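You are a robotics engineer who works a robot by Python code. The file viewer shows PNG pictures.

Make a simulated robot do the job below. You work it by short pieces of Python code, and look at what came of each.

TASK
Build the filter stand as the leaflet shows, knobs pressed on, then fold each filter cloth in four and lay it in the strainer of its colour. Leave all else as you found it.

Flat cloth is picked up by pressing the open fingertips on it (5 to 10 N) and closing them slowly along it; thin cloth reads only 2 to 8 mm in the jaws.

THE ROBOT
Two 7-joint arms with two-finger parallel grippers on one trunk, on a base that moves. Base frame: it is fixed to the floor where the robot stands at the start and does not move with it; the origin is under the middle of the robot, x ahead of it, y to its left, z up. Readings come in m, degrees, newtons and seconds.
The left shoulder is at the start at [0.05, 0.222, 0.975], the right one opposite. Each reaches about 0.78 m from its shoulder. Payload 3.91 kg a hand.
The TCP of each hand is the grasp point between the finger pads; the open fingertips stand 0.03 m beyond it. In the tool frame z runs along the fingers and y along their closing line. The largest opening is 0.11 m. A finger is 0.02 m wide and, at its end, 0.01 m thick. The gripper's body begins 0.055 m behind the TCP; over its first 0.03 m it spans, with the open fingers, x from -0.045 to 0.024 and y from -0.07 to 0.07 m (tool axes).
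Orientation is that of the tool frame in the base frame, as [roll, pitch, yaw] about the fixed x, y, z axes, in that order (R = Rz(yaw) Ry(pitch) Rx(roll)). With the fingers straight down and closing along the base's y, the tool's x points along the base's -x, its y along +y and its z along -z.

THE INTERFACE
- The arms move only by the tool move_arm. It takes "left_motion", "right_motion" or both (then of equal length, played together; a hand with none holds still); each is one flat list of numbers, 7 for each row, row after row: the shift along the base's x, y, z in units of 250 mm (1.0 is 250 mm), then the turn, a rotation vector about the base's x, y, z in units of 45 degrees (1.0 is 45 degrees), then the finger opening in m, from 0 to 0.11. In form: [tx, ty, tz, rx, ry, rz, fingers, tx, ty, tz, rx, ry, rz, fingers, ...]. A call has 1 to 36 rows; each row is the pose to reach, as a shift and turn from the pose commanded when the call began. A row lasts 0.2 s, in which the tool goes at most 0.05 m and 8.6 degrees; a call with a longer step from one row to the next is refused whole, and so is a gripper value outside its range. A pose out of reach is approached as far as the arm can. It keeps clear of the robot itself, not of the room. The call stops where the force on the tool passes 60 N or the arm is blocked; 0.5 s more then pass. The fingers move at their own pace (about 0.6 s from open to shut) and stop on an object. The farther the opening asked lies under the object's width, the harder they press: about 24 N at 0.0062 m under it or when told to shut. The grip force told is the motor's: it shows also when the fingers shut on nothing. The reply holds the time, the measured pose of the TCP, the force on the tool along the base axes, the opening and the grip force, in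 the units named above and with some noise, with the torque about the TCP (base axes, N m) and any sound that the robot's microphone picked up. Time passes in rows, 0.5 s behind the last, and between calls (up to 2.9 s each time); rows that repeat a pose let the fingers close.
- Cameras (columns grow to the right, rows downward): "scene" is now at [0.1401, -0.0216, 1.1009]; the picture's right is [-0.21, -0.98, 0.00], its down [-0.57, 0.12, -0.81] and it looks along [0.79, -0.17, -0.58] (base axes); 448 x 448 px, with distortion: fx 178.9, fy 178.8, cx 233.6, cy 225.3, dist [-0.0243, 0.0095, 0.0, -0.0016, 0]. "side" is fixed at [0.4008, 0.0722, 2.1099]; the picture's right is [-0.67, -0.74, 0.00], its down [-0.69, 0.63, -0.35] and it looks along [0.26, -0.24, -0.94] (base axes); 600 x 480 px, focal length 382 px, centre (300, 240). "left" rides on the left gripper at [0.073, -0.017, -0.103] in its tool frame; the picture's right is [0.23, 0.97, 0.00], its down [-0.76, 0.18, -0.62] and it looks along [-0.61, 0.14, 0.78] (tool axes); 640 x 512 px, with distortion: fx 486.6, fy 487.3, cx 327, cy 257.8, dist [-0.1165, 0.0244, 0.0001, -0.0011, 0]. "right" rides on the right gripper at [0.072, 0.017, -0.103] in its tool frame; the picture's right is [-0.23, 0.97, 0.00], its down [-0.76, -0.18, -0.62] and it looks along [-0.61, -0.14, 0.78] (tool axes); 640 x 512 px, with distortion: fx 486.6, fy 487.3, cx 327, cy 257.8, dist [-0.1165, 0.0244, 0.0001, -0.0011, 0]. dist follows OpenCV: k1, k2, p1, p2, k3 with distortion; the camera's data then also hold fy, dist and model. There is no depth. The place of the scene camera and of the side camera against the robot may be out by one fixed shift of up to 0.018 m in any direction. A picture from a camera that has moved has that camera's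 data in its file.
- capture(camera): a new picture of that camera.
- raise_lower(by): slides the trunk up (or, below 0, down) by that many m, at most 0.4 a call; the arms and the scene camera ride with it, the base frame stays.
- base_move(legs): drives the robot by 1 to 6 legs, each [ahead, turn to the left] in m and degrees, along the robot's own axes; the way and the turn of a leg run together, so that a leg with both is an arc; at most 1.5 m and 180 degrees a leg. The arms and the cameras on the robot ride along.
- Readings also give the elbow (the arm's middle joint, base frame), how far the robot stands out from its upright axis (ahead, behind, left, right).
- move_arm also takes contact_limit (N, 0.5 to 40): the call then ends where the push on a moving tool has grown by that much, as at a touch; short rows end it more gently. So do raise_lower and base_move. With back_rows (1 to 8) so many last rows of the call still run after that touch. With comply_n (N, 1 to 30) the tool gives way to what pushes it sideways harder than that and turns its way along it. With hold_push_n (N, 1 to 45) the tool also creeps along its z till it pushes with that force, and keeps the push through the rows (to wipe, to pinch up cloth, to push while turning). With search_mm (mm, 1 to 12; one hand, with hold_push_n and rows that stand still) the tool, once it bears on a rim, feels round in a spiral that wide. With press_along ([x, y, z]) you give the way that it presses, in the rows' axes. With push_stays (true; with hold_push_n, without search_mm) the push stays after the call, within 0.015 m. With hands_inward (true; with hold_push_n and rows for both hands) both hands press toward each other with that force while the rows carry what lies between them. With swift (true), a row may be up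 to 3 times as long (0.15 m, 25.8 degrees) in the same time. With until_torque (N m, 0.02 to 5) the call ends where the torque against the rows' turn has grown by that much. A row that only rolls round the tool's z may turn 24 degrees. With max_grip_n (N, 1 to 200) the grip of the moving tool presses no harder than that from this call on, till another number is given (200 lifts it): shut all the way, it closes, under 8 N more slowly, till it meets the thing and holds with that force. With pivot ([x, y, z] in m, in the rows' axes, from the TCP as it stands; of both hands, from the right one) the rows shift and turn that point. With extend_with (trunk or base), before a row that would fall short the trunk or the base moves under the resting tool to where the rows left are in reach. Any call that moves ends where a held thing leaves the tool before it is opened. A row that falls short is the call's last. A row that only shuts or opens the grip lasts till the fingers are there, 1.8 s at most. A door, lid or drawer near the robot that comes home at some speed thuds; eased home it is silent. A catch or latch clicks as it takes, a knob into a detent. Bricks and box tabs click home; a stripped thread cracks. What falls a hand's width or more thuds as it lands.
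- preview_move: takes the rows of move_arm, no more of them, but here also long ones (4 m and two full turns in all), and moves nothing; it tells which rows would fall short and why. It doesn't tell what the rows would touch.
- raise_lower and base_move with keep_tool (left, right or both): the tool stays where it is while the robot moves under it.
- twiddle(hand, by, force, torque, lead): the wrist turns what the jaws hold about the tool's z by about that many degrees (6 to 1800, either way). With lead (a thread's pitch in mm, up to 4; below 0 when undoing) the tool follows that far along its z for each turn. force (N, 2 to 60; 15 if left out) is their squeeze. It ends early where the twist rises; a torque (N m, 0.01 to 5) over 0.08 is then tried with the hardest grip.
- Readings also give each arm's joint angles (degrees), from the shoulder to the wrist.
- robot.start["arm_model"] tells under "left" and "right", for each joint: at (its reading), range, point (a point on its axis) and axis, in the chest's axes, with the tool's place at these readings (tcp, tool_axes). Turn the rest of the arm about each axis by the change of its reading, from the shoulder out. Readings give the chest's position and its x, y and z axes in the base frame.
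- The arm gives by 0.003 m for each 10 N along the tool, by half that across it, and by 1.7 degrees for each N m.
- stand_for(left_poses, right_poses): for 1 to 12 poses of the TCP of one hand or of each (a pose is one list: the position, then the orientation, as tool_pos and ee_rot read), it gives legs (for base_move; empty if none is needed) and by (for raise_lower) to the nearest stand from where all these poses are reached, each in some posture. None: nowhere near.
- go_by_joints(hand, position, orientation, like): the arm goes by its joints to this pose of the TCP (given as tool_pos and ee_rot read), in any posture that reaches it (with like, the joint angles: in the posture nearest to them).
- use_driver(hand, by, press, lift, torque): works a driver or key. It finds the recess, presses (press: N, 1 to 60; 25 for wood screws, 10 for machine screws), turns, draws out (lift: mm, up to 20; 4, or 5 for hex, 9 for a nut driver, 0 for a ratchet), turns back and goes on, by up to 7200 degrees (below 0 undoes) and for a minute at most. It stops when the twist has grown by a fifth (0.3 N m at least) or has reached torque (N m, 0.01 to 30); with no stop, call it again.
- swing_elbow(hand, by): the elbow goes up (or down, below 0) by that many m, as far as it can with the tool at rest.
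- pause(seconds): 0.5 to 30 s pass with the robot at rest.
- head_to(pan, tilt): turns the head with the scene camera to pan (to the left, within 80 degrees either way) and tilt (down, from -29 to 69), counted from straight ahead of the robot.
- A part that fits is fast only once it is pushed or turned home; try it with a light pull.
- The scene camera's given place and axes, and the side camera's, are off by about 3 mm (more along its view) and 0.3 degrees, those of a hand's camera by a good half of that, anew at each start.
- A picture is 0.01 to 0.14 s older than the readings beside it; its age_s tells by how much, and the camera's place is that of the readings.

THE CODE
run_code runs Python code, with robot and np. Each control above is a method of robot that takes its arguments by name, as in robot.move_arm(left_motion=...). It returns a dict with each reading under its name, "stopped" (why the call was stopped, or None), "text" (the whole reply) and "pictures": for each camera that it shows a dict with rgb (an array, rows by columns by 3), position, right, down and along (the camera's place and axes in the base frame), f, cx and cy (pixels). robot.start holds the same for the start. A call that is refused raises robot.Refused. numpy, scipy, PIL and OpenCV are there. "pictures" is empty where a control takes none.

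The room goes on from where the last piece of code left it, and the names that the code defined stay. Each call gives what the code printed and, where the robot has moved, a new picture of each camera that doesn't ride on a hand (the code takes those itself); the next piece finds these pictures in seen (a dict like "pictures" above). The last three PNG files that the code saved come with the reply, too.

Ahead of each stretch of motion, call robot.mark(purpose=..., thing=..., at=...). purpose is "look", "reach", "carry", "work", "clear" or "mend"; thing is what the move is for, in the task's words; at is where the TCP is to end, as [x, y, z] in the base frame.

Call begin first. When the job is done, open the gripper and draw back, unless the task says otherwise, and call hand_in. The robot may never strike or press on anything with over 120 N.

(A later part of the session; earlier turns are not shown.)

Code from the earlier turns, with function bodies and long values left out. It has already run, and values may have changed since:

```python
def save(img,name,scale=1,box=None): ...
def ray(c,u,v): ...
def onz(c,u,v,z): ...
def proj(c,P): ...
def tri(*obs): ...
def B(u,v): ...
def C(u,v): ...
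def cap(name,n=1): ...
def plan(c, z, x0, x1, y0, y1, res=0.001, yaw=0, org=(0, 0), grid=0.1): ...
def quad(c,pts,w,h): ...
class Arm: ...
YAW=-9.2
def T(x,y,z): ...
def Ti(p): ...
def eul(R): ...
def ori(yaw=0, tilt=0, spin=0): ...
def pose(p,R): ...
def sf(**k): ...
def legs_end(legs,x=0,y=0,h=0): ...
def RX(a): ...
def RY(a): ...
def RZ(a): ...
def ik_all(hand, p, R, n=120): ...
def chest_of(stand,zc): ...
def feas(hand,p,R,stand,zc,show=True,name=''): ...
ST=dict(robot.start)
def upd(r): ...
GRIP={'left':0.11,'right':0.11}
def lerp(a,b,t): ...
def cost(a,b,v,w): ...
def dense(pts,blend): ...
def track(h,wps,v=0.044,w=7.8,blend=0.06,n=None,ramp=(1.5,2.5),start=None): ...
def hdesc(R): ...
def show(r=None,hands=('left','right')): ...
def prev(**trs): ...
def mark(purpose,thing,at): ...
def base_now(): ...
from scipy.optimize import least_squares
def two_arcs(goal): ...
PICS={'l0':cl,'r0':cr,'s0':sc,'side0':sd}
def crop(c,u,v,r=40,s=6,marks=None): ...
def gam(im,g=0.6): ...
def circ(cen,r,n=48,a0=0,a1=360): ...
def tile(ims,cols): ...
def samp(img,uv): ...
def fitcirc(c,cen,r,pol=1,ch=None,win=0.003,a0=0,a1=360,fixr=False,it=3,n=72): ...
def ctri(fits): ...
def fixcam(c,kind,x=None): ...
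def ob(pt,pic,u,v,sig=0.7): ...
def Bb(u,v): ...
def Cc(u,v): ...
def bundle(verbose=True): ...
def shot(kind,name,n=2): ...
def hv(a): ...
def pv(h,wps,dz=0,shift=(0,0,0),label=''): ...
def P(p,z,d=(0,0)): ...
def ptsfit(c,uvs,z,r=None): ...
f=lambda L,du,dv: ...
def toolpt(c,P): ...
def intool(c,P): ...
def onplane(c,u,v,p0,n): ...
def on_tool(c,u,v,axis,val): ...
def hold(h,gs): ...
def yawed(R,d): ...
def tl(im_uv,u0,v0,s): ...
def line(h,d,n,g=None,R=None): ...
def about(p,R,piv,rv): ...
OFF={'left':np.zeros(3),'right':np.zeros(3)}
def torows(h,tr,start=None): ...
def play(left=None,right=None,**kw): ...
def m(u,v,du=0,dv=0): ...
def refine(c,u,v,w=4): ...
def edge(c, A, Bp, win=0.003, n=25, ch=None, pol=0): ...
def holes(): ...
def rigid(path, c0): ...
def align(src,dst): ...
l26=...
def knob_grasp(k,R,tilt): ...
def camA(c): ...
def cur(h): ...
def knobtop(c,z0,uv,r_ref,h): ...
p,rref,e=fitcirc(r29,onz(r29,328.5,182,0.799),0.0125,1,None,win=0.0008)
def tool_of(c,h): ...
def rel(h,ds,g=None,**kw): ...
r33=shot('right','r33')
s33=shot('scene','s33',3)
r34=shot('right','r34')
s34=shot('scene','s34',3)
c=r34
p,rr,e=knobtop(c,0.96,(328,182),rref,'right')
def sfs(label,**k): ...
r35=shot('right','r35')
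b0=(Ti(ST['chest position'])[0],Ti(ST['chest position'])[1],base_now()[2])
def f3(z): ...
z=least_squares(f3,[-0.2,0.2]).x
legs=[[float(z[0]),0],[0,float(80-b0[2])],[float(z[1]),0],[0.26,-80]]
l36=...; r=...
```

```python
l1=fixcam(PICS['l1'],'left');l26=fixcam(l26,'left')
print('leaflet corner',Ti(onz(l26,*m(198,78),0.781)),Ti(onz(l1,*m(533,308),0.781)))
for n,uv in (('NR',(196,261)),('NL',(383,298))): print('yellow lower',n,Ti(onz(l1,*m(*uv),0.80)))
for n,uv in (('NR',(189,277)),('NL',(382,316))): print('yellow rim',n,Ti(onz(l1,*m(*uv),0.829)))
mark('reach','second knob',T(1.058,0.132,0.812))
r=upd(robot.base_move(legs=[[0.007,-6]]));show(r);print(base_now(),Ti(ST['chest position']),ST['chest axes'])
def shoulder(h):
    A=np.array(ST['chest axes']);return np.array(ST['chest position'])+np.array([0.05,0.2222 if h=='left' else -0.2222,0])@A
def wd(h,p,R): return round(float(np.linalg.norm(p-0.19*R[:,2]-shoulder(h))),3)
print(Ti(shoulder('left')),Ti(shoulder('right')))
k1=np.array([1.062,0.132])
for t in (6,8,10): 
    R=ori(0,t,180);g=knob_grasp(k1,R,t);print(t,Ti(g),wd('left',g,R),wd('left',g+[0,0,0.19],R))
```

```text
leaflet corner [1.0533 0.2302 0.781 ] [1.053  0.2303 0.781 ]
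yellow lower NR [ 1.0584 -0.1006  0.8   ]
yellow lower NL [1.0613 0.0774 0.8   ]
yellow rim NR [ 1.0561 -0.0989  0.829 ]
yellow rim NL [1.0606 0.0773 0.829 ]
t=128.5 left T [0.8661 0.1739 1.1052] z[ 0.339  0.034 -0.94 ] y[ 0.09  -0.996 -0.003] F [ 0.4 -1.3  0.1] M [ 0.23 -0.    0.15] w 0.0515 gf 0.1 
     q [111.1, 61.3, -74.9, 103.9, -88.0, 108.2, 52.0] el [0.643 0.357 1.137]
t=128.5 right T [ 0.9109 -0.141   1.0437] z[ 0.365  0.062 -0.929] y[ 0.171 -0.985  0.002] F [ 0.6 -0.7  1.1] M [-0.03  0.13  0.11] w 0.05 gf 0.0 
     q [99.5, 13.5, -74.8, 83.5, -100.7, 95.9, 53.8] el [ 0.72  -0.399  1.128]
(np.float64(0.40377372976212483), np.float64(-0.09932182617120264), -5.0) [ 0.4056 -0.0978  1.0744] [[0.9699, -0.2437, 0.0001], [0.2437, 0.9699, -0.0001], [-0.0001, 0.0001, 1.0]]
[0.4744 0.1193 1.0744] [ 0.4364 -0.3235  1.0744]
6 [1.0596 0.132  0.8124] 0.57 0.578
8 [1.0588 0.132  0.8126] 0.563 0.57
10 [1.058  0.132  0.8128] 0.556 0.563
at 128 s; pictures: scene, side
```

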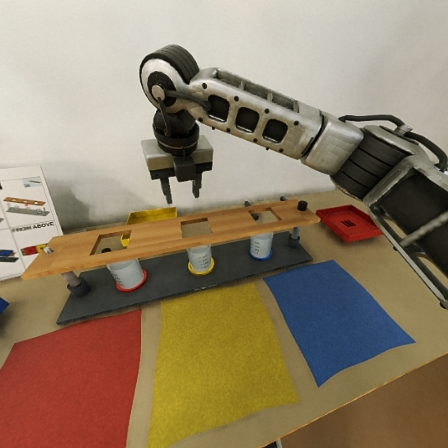

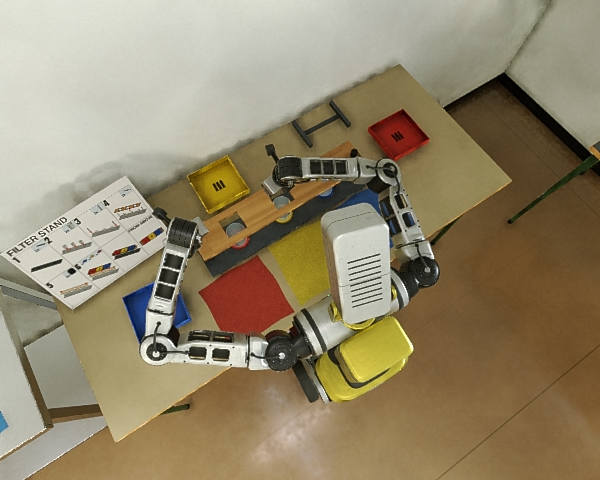

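```python
RK1=ori(0,8,180);g1=knob_grasp(k1,RK1,8);pre=g1-0.075*RK1[:,2]+T(0.008,0,0)
RS=ori(88,-11,180);preR=T(0.857,-0.725,0.93)
tL=track('left',[(T(1.05,0.135,1.03),RK1,0.045),(pre,RK1,0.045)],blend=0.05,v=0.035)
tR=track('right',[(T(0.86,-0.45,1.06),ori(45,5,180),0.04),(T(0.857,-0.70,1.0),RS,0.04),(preR,RS,0.04)],blend=[0.15,0.05])
r=prev(left=tL+[tL[-1]]*(len(tR)-len(tL)),right=tR)
if 'fall short' not in r['text']:
    tL=track('left',[(T(1.05,0.135,1.03),RK1,0.045),(pre,RK1,0.045)],blend=0.05,n=len(tR))
    mark('reach','second knob',pre)
    play(tL,tR)
    l37=shot('left','l37');r37=shot('right','r37');s37=shot('scene','s37',3)
    save(np.hstack([l37['rgb'],r37['rgb']]),'a.png',1.25);save(gam(crop(s37,80,210,70,8)),'b.png')
```

```text
PREVIEW {'left': 17, 'right': 17} every row is in reach
  > left joints allow a turn about the tool's z of: [190.0, -150.0]
  > right joints allow a turn about the tool's z of: [280.0, -60.0]
t=132.2 left T [1.056  0.1319 0.8864] z[ 0.144  0.002 -0.99 ] y[ 0.004 -1.    -0.002] F [ 0.4 -2.   0.6] M [0.26 0.02 0.02] w 0.0454 gf 0.0 
     q [87.8, 28.6, -84.3, 45.8, -97.8, 84.3, 22.2] el [0.754 0.22  1.066]
t=132.2 right T [ 0.8566 -0.7259  0.9294] z[-0.005 -0.191 -0.982] y[ 0.999 -0.036  0.002] F [ 1.  -0.3  1.1] M [0.11 0.1  0.13] w 0.041 gf 0.2 
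     q [95.8, 56.7, -91.2, 42.0, -101.0, 91.4, -108.1] el [ 0.595 -0.576  1.092]
at 132 s; pictures: scene, side, a.png, b.png
```

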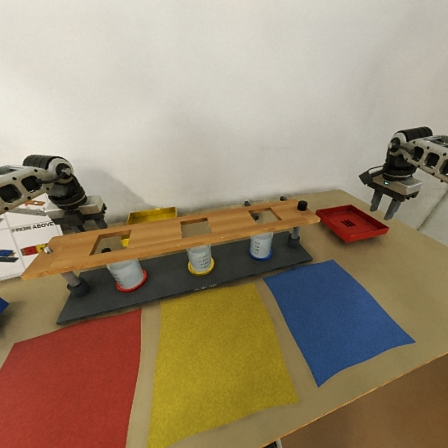

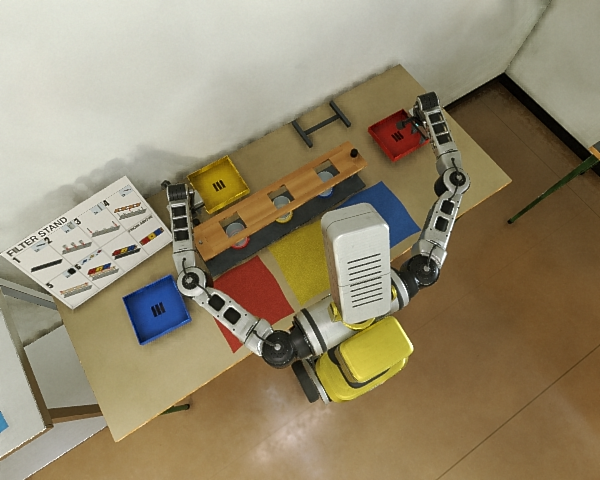

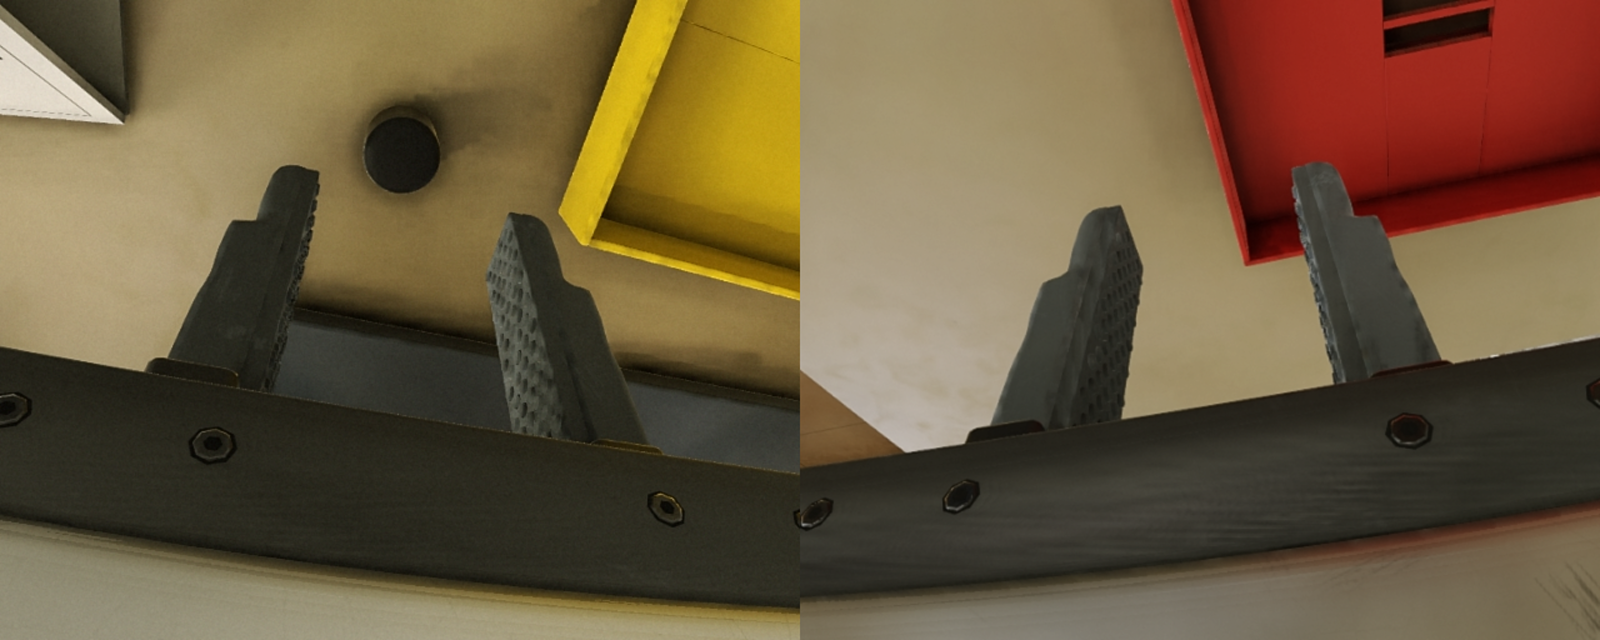

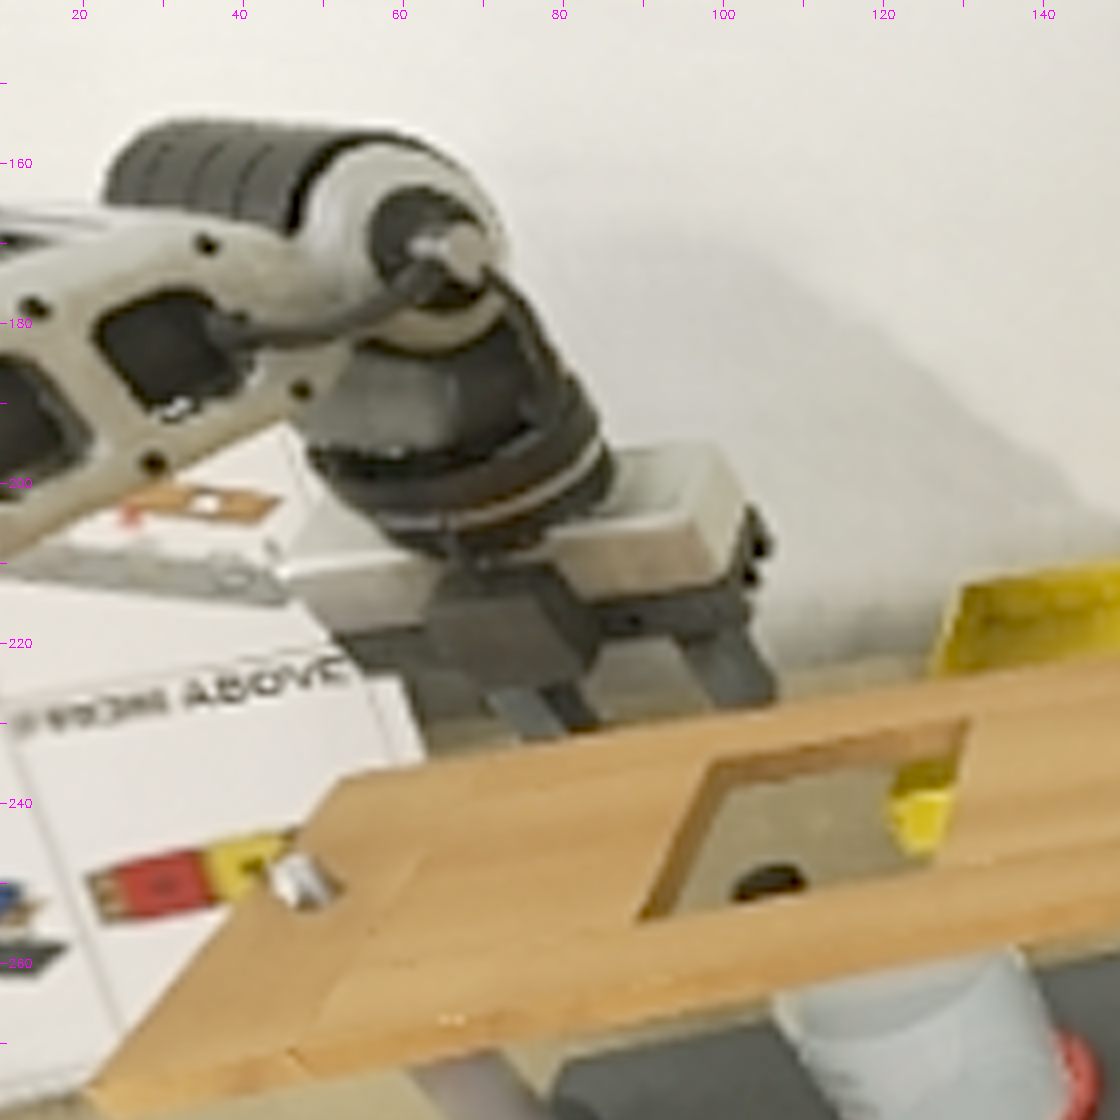

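```python
kk,rk,e=fitcirc(l37,onz(l37,*m(402,154),0.799),0.0125,1,None,win=0.001,a0=60,a1=280);print('knob1',Ti(kk),rk,e)
k1=Ti(kk);g1=knob_grasp(k1,RK1,8)
tL=track('left',[(g1,RK1,0.04)],v=0.022)
tL+=[(g1,RK1,x) for x in (0.033,0.029,0.026,0.023,0.019)]
r=prev(left=tL)
if 'fall short' not in r['text'] and np.linalg.norm(k1[:2]-[1.062,0.132])<0.004:
    mark('reach','second knob',g1)
    play(tL,max_grip_n=7.5)
    l38=shot('left','l38');s38=shot('scene','s38',3)
    save(np.hstack([gam(crop(l38,325,190,100,4)),gam(crop(s38,60,220,50,8))]),'a.png')
```

```text
knob1 [1.0623 0.1325 0.799 ] 0.012559609996484616 7.218499752104627e-05
PREVIEW {'left': 11} every row is in reach
  > left joints allow a turn about the tool's z of: [190.0, -150.0]
t=135.0 left T [1.0596 0.1319 0.8133] z[ 0.132 -0.    -0.991] y[-0.002 -1.    -0.   ] F [-0.6 -0.6  0.1] M [ 0.17 -0.05  0.06] w 0.0254 gf 6.2 
     q [81.0, 25.1, -85.0, 38.7, -98.4, 77.1, 18.7] el [0.757 0.204 1.032]
at 135 s; pictures: scene, side, a.png
```

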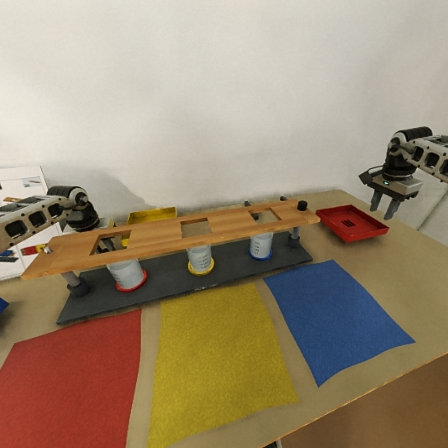

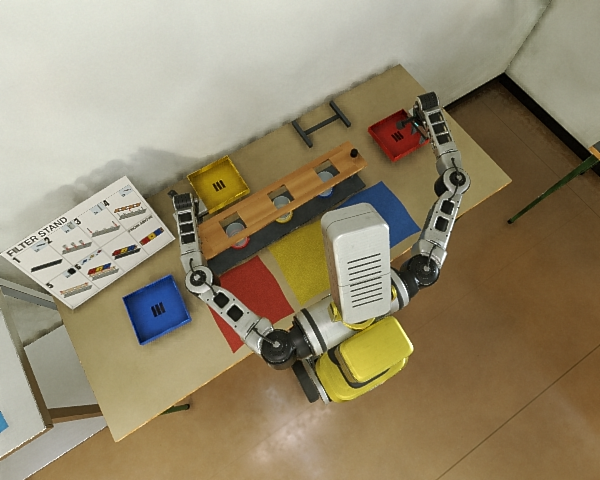

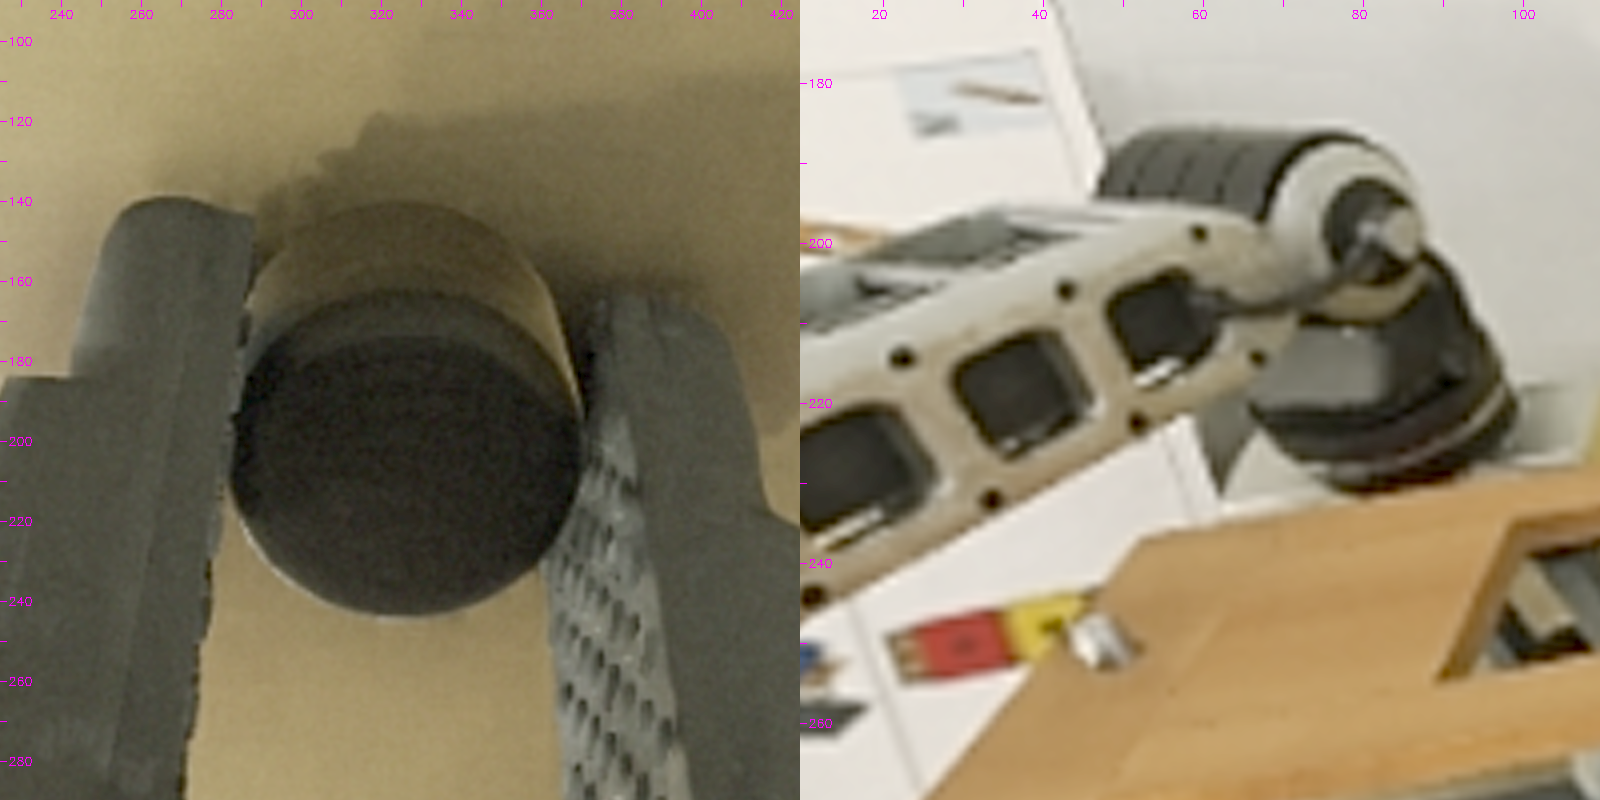

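```python
c=l38
kt=ptsfit(c,tl([(230,455),(270,345),(405,288),(530,335),(584,450),(535,570),(405,618),(275,560)],225,90,4),0.799);print(Ti(kt[0]),kt[1:])
kf=ptsfit(c,tl([(270,258),(330,213),(400,199),(470,218),(525,265)],225,90,4),0.779,0.0125);print(Ti(kf[0]),kf[1:])
KB1=intool(c,kt[0]-[0,0,0.02]);print(KB1)
pinL=fitcirc(l36,onz(l36,474,66,0.946),0.0038,-1,(0,0,1),win=0.001);print(Ti(pinL[0]),pinL[1:])
pL,RL=cur('left');a=pinL[0]+T(0.04,-0.003,0.014)-RL@KB1
GRIP['left']=0.0
tL=[(pL,RL,0.0)]+track('left',[(pL+[0,0,0.19],RL),(a,RL)],blend=0.035,v=0.04)
r=prev(left=tL)
if 'fall short' not in r['text']:
    mark('carry','second knob',pinL[0]-[0,0,0.01]-RL@KB1)
    play(tL,max_grip_n=200)
    l39=shot('left','l39');c=l39
    pin2=fitcirc(c,pinL[0],0.0038,-1,(0,0,1),win=0.002);print('pin',Ti(pin2[0]),pin2[1:])
    save(gam(crop(c,325,230,100,5,np.vstack([proj(c,circ(pin2[0],pin2[1],12)),proj(c,circ(toolpt(c,KB1)[0]+[0,0,0.02],kt[1],24))]))),'a.png')
```

```text
[1.0627 0.1317 0.799 ] (np.float64(0.012672138382002795), np.float64(0.00024020785952942082))
[1.0628 0.1322 0.779 ] (0.0125, np.float64(5.5850072412648444e-05))
[-0.0014  0.0003  0.0344]
[0.9141 0.1526 0.946 ] (np.float64(0.003828534914770797), np.float64(5.3552044814186174e-05))
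PREVIEW {'left': 11} every row is in reach
  > left joints allow a turn about the tool's z of: [210.0, -130.0]
t=137.7 left T [0.9508 0.1505 0.9938] z[ 0.131 -0.    -0.991] y[-0.002 -1.    -0.   ] F [ 0.4 -1.1 -0.6] M [0.04 0.12 0.04] w 0.0248 gf 23.1 
     q [96.9, 48.8, -79.9, 82.7, -92.1, 99.9, 38.4] el [0.7   0.312 1.103]
pin [0.9128 0.1529 0.946 ] (np.float64(0.0038542973790080194), np.float64(5.484513314243212e-05))
at 138 s; pictures: scene, side, a.png
```

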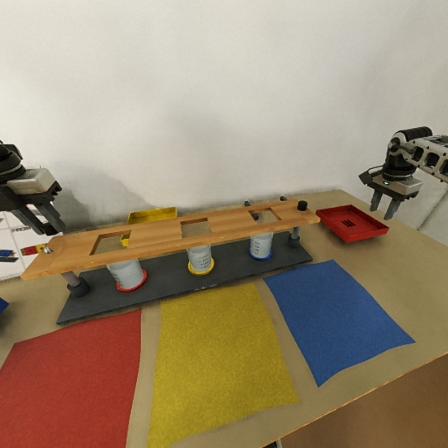

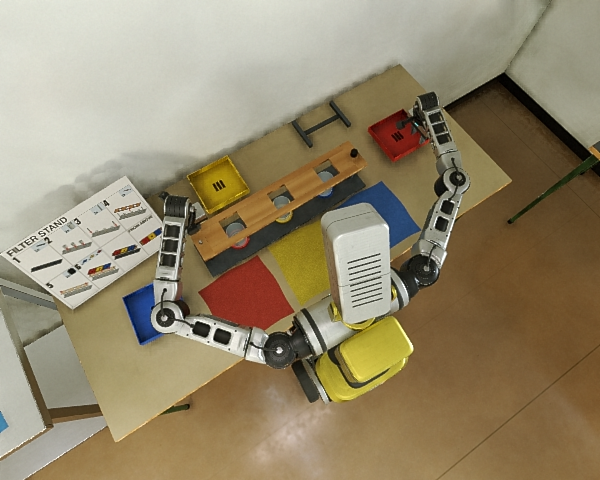

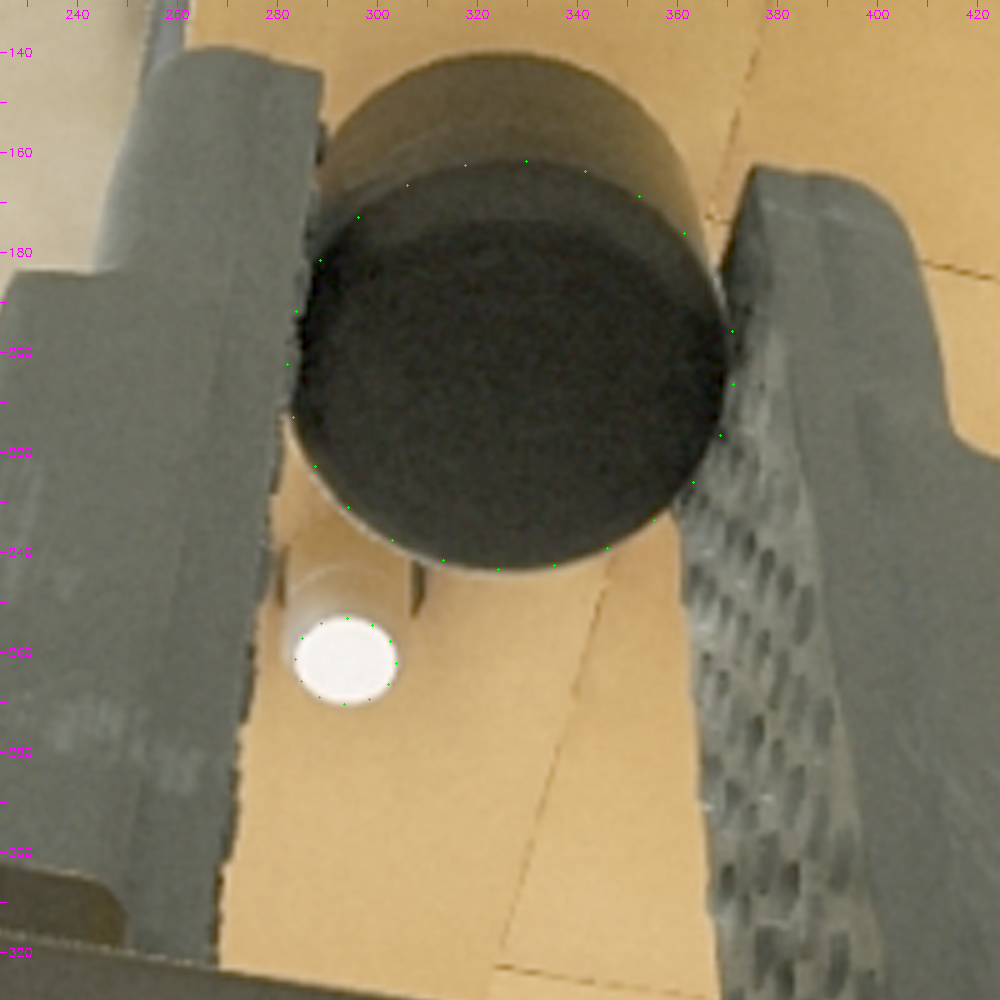

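```python
pL,RL=cur('left');pinp=T(0.9136,0.1528,0.9465)
tgt=pinp-RL@KB1
tL=track('left',[(tgt+[0,0,0.012],RL),(tgt+[0,0,0.005],RL)],v=0.016,blend=0.006)
mark('carry','second knob',tgt-[0,0,0.01])
r=play(tL+[(tgt+[0,0,z],RL,0.0) for z in (0.003,0.001,-0.001,-0.003,-0.005,-0.007,-0.009,-0.011,-0.013,-0.015)],contact_limit=8)
pL,RL=cur('left');print('underside',Ti(pL+RL@KB1))
l40=shot('left','l40');s40=shot('scene','s40',3)
save(np.hstack([gam(crop(l40,325,190,90,4)),gam(crop(s40,45,240,30,12))]),'a.png')
```

```text
STOPPED: stopped in row 15 (left hand): the force on the tool changed by as much as was asked; the commanded pose now lies on the row's line, as far along as the tool got
  > left joints allow a turn about the tool's z of: [210.0, -120.0]
  > stopped in row 15 (left hand): the force on the tool changed by as much as was asked; the commanded pose now lies on the row's line, as far along as the tool got
t=142.3 left T [0.911  0.153  0.9719] z[ 0.137 -0.002 -0.991] y[-0.002 -1.     0.002] F [-1.8 -0.8  1.2] M [ 0.19 -0.32  0.05] w 0.0248 gf 23.5 
     q [95.4, 56.2, -81.2, 96.0, -91.2, 97.2, 44.4] el [0.675 0.339 1.094]
underside [0.9143 0.1526 0.9376]
at 142 s; pictures: scene, side, a.png
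```

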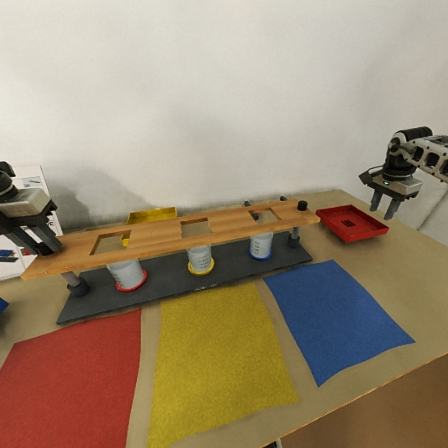

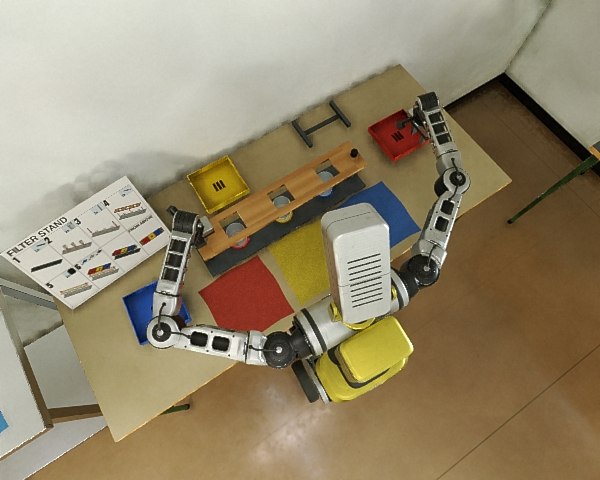

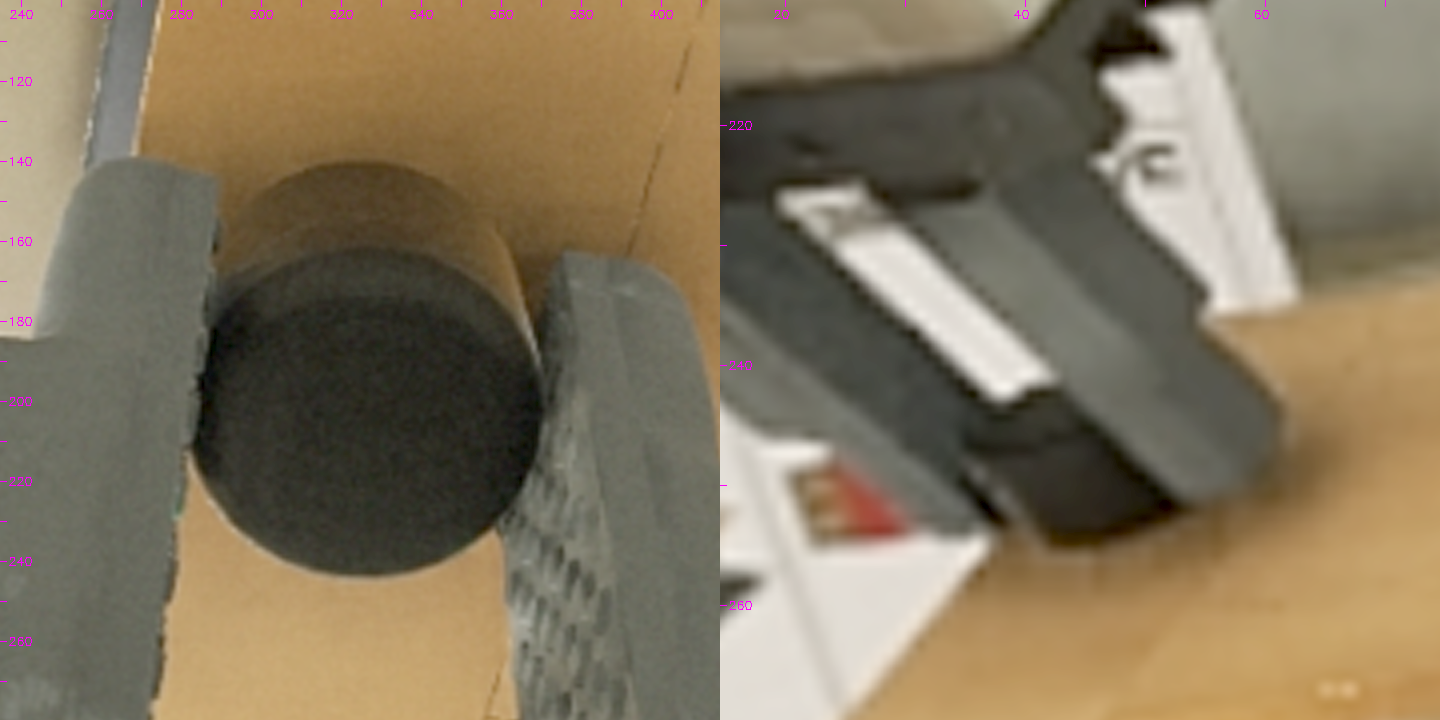

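```python
mark('work','second knob',cur('left')[0]-[0,0,0.002])
r=play(hold('left',[0.0]*7),hold_push_n=27,press_along=[0,0,-1])
l41=shot('left','l41')
if 'snap' in r['text']:
    rel('left',[[0,0,z] for z in (0.005,0.010,0.015,0.0185)])
    l42=shot('left','l42')
    for c in (l40,l41,l42):
        a=edge(c,(0.93,0.1735,0.935),(0.96,0.1735,0.935),ch=(1,0,-1));b=edge(c,(0.925,0.1335,0.935),(0.945,0.1335,0.935),win=0.0015)
        print(Ti(c['tool'][0]),a,b)
    save(np.hstack([gam(crop(l41,325,170,100,4)),gam(crop(l42,325,170,100,4))]),'a.png')
```

```text
> left joints allow a turn about the tool's z of: [210.0, -120.0]
  > heard: snap
t=144.0 left T [0.9104 0.1521 0.9681] z[ 0.158 -0.002 -0.987] y[-0.    -1.     0.002] F [-0.8  0.9 27.2] M [ 0.25 -0.05  0.23] w 0.0248 gf 23.8 
     q [94.5, 56.7, -81.0, 97.1, -92.3, 95.9, 44.9] el [0.673 0.341 1.092]
  > left joints allow a turn about the tool's z of: [210.0, -120.0]
t=145.3 left T [0.9109 0.1531 0.9701] z[ 0.139 -0.002 -0.99 ] y[-0.002 -1.     0.002] F [-0.5 -2.1 -4. ] M [ 0.1  -0.29  0.11] w 0.0247 gf 22.9 
     q [94.9, 56.4, -80.8, 96.4, -91.4, 97.1, 44.5] el [0.674 0.339 1.093]
[0.911  0.153  0.9719] (array([0.93  , 0.1727, 0.935 ]), array([0.96  , 0.1726, 0.935 ]), np.float64(2.5513270056097504e-05)) (array([0.925 , 0.1328, 0.935 ]), array([0.945 , 0.1324, 0.935 ]), np.float64(0.00021301744067396316))
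[0.9104 0.1521 0.9681] (array([0.93  , 0.1721, 0.935 ]), array([0.96 , 0.172, 0.935]), np.float64(3.23826399868405e-05)) (array([0.925 , 0.1322, 0.935 ]), array([0.945 , 0.1323, 0.935 ]), np.float64(6.349221229180464e-05))
[0.9109 0.1531 0.9701] (array([0.93  , 0.1729, 0.935 ]), array([0.96  , 0.1728, 0.935 ]), np.float64(2.643816010146848e-05)) (array([0.925 , 0.1325, 0.935 ]), array([0.945 , 0.1326, 0.935 ]), np.float64(5.821895433499283e-05))
at 145 s; pictures: scene, side, a.png
```

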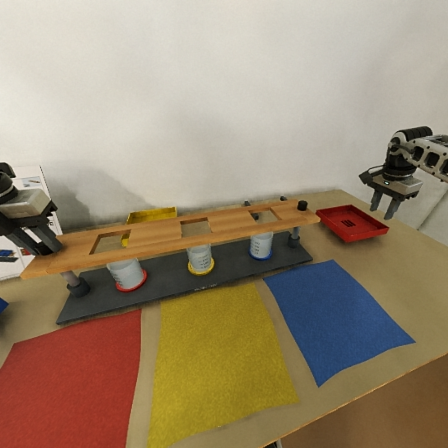

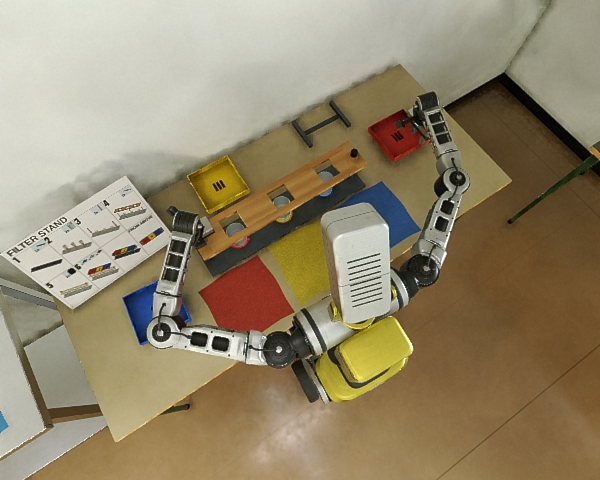

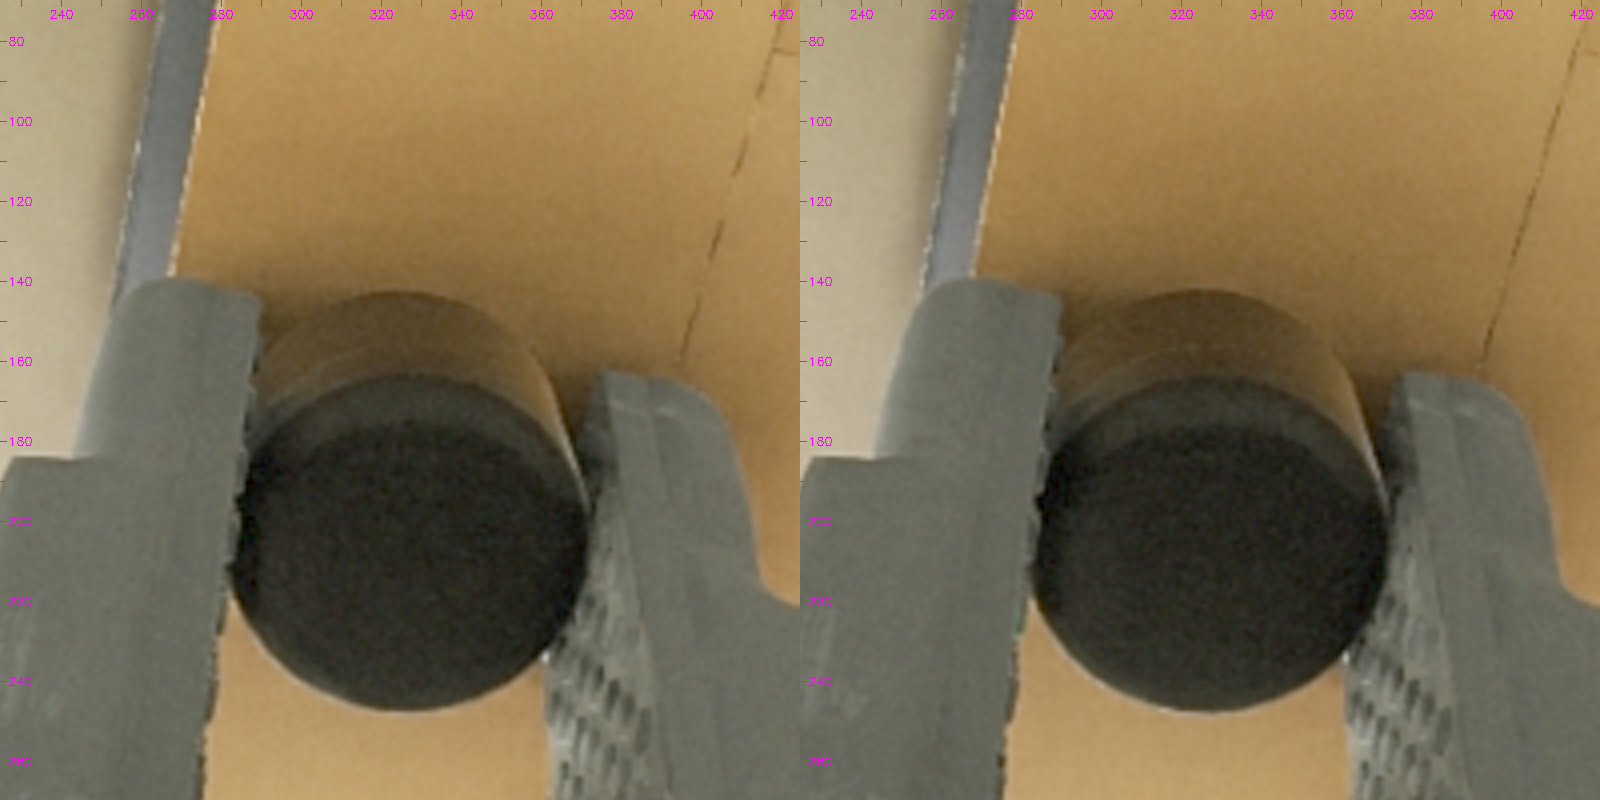

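```python
el=T(0.757,0.204,1.032);wr=l38['tool'][0]-0.19*l38['tool'][1][:,2]
M=proj(s38,np.array([wr+(el-wr)*t+[0,0,dz] for t in (0,0.2,0.4,0.6) for dz in (0,-0.02,-0.03,-0.04,-0.05)]))
save(gam(crop(s38,50,220,50,10,M)),'b.png')
pL,RL=cur('left');RY1=ori(-1.5,23,180);gY=T(1.112,0.0775,0.838);preY=gY-0.07*RY1[:,2]+T(0.01,0,0)
print(wd('left',gY,RY1),wd('left',gY+[0,0,0.18],RY1))
OFF['left']=np.array([0,0,0.002])
p0=pL+[0,0,-0.002];GRIP['left']=0.05
tL=[(p0,RL,0.0),(p0,RL,0.05)]+track('left',[(p0+[0,0,0.055],RL),(T(1.07,0.085,1.015),RY1,0.035),(preY,RY1,0.035)],blend=[0.03,0.05],start=(p0,RL,0.05))
r=prev(left=tL)
if 'fall short' not in r['text']:
    mark('reach','yellow strainer',preY)
    play(tL)
    l43=shot('left','l43');s43=shot('scene','s43',3)
    save(l43,'a.png',2)
```

```text
0.568 0.577
PREVIEW {'left': 12} every row is in reach
  > left joints allow a turn about the tool's z of: [200.0, -140.0]
t=148.2 left T [1.0947 0.0785 0.9023] z[ 0.384 -0.012 -0.923] y[-0.029 -1.     0.002] F [-0.6 -1.1  1.8] M [ 0.14 -0.09  0.09] w 0.0358 gf 0.0 
     q [87.4, 24.8, -82.7, 48.9, -106.3, 73.1, 28.4] el [0.761 0.201 1.064]
at 148 s; pictures: scene, side, b.png, a.png
```

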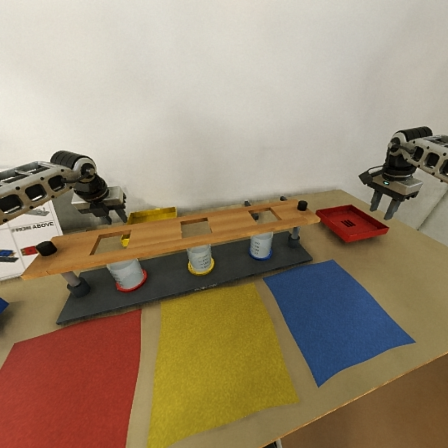

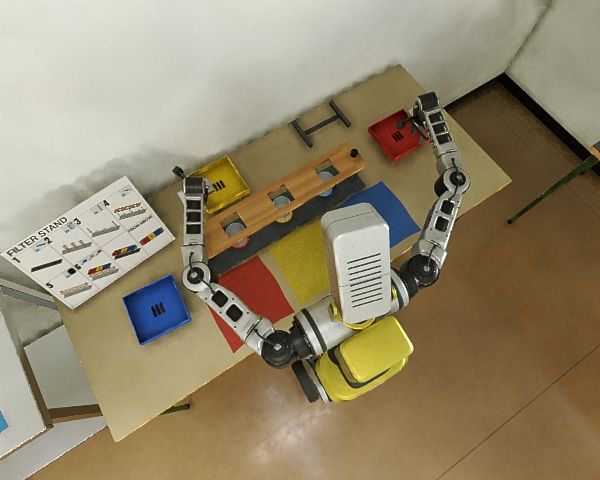

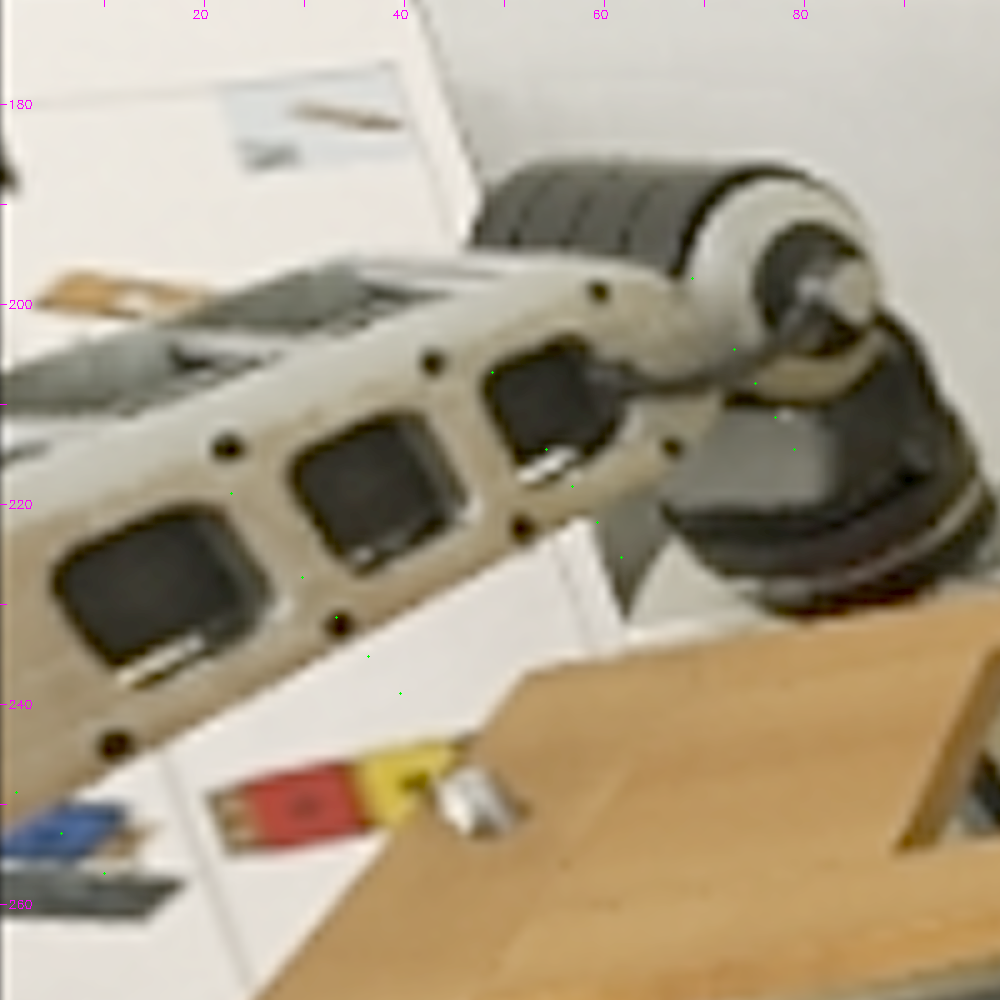

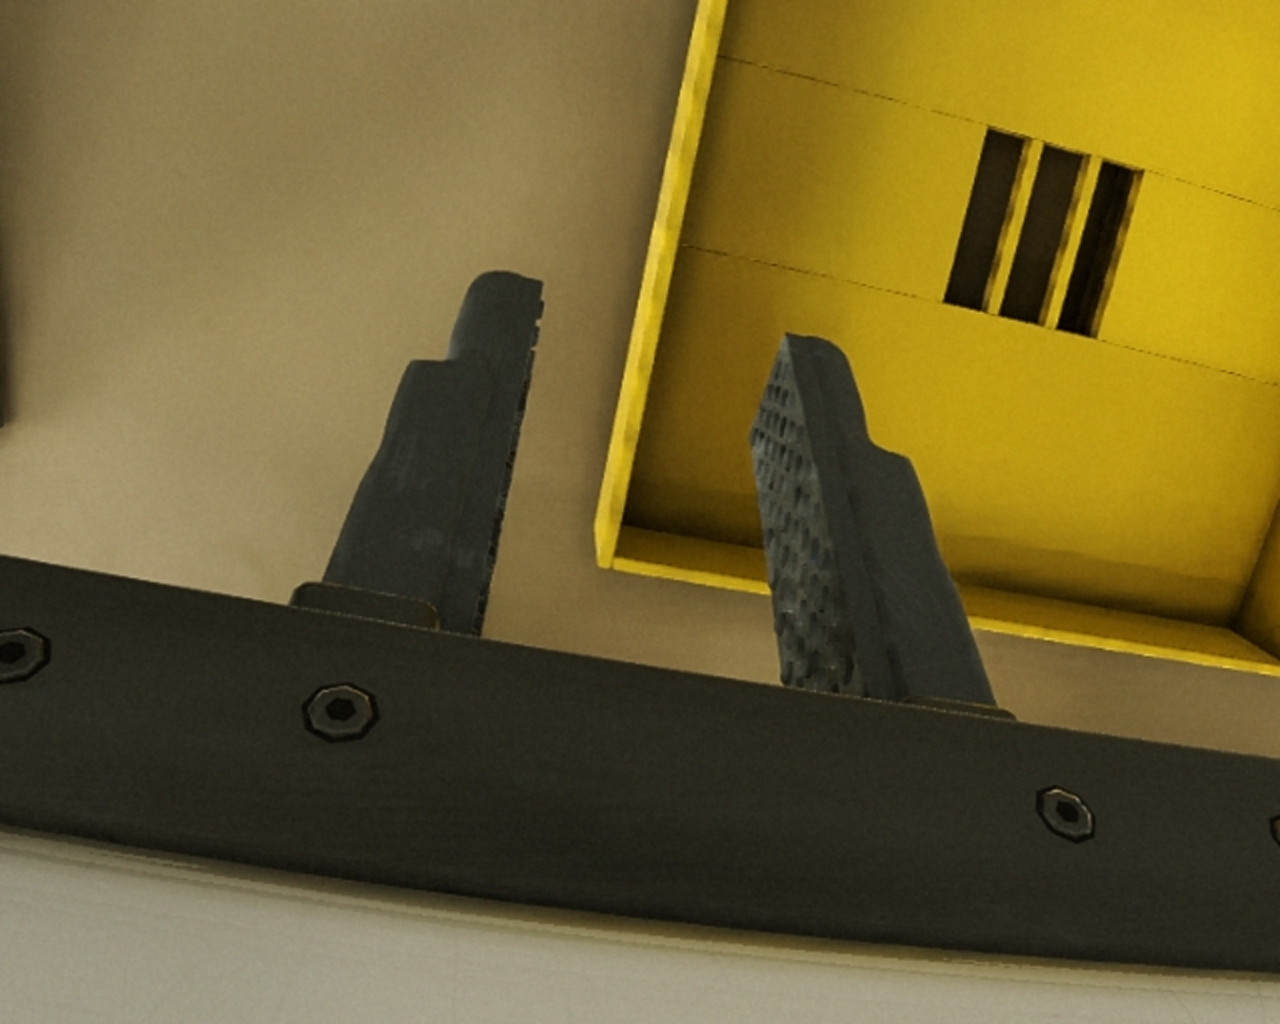

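```python
def h2(u,v): return ((u+.5)/2-.5,(v+.5)/2-.5)
l1=fixcam(PICS['l1'],'left')
for n,a,b in [('drain FL',h2(988,126),m(298,368)),('drain FR',h2(1144,171),m(259,363)),('drain NR',h2(1098,339),m(263,333)),('drain NL',h2(943,302),m(301,339))]:
    p,e=tri((l43,*a),(l1,*b));print(n,Ti(p),e,Ti(onz(l43,*a,0.802)))
p,e=tri((l43,*h2(599,567)),(l37,*m(583,245)),(l1,*m(382,316)));print('rim NL',Ti(p),e)
p,e=tri((l43,*h2(594,527)),(l37,*m(559,211)),(l1,*m(383,298)));print('low NL',Ti(p),e)
print('floor NR',Ti(onz(l43,*h2(1232,629),0.802)))
print('inner edge',edge(l43,(1.075,0.0745,0.829),(1.17,0.072,0.829),pol=0,win=0.0015))
print('near edge',edge(l43,(1.0595,0.068,0.829),(1.0565,-0.06,0.829),pol=0,win=0.002,ch=(1,1,-2)))
save(plan(l43,0.829,1.03,1.2,-0.11,0.11,0.0002,yaw=YAW,grid=0.02),'a.png')
```

```text
drain FL [1.1631 0.0077 0.8088] [0.0007 0.0007] [1.1647 0.0043 0.802 ]
drain FR [ 1.1621 -0.0315  0.8114] [0.0003 0.0003] [ 1.1636 -0.0366  0.802 ]
drain NR [ 1.1229 -0.0312  0.8099] [0.0004 0.0004] [ 1.123  -0.0362  0.802 ]
drain NL [1.124 0.007 0.807] [0.0003 0.0003] [1.1239 0.0053 0.802 ]
rim NL [1.0575 0.0767 0.8332] [0.0004 0.0004 0.0001]
low NL [1.0577 0.077  0.805 ] [0.0003 0.0002 0.0001]
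floor NR [ 1.0548 -0.1012  0.802 ]
inner edge (array([1.075 , 0.0736, 0.829 ]), array([1.17  , 0.0714, 0.829 ]), np.float64(7.867268437009598e-05))
near edge (array([1.059, 0.068, 0.829]), array([ 1.0563, -0.06  ,  0.829 ]), np.float64(0.0001164094304334256))
at 148 s; pictures: a.png
```

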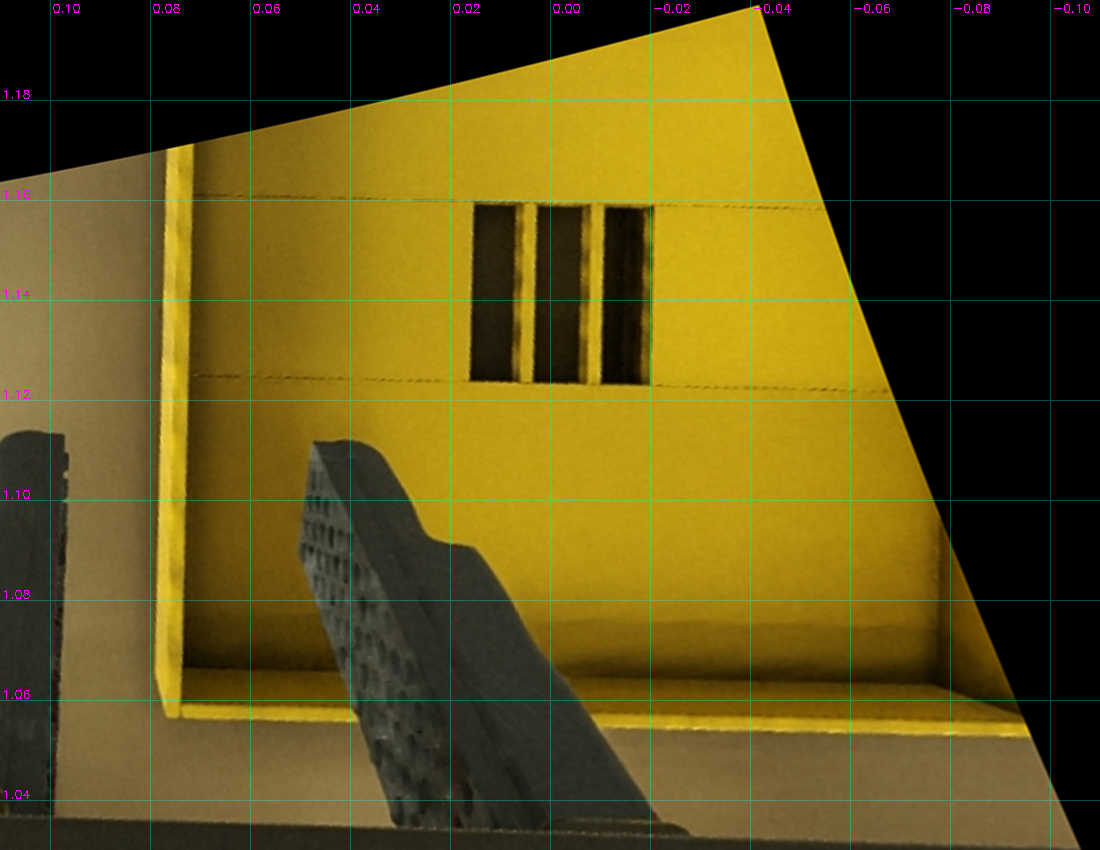

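```python
RY1=ori(-1.3,23,180);gY=T(1.113,0.0743,0.8425)
tL=track('left',[(gY,RY1,0.022)],v=0.022)
tL+=[(gY,RY1,x) for x in (0.012,0.0)]
r=prev(left=tL)
if 'fall short' not in r['text']:
    mark('reach','yellow strainer',gY)
    play(tL,max_grip_n=200)
    l44=shot('left','l44')
    save(l44,'a.png',2)
```

```text
PREVIEW {'left': 7} every row is in reach
  > left joints allow a turn about the tool's z of: [190.0, -150.0]
t=150.2 left T [1.1125 0.0739 0.842 ] z[ 0.395 -0.008 -0.918] y[-0.021 -1.    -0.   ] F [-0.2 -2.3  1.4] M [0.35 0.07 0.14] w 0.0023 gf 24.1 
     q [82.1, 18.4, -83.3, 36.7, -107.2, 65.0, 24.2] el [0.766 0.17  1.037]
at 150 s; pictures: scene, side, a.png
```

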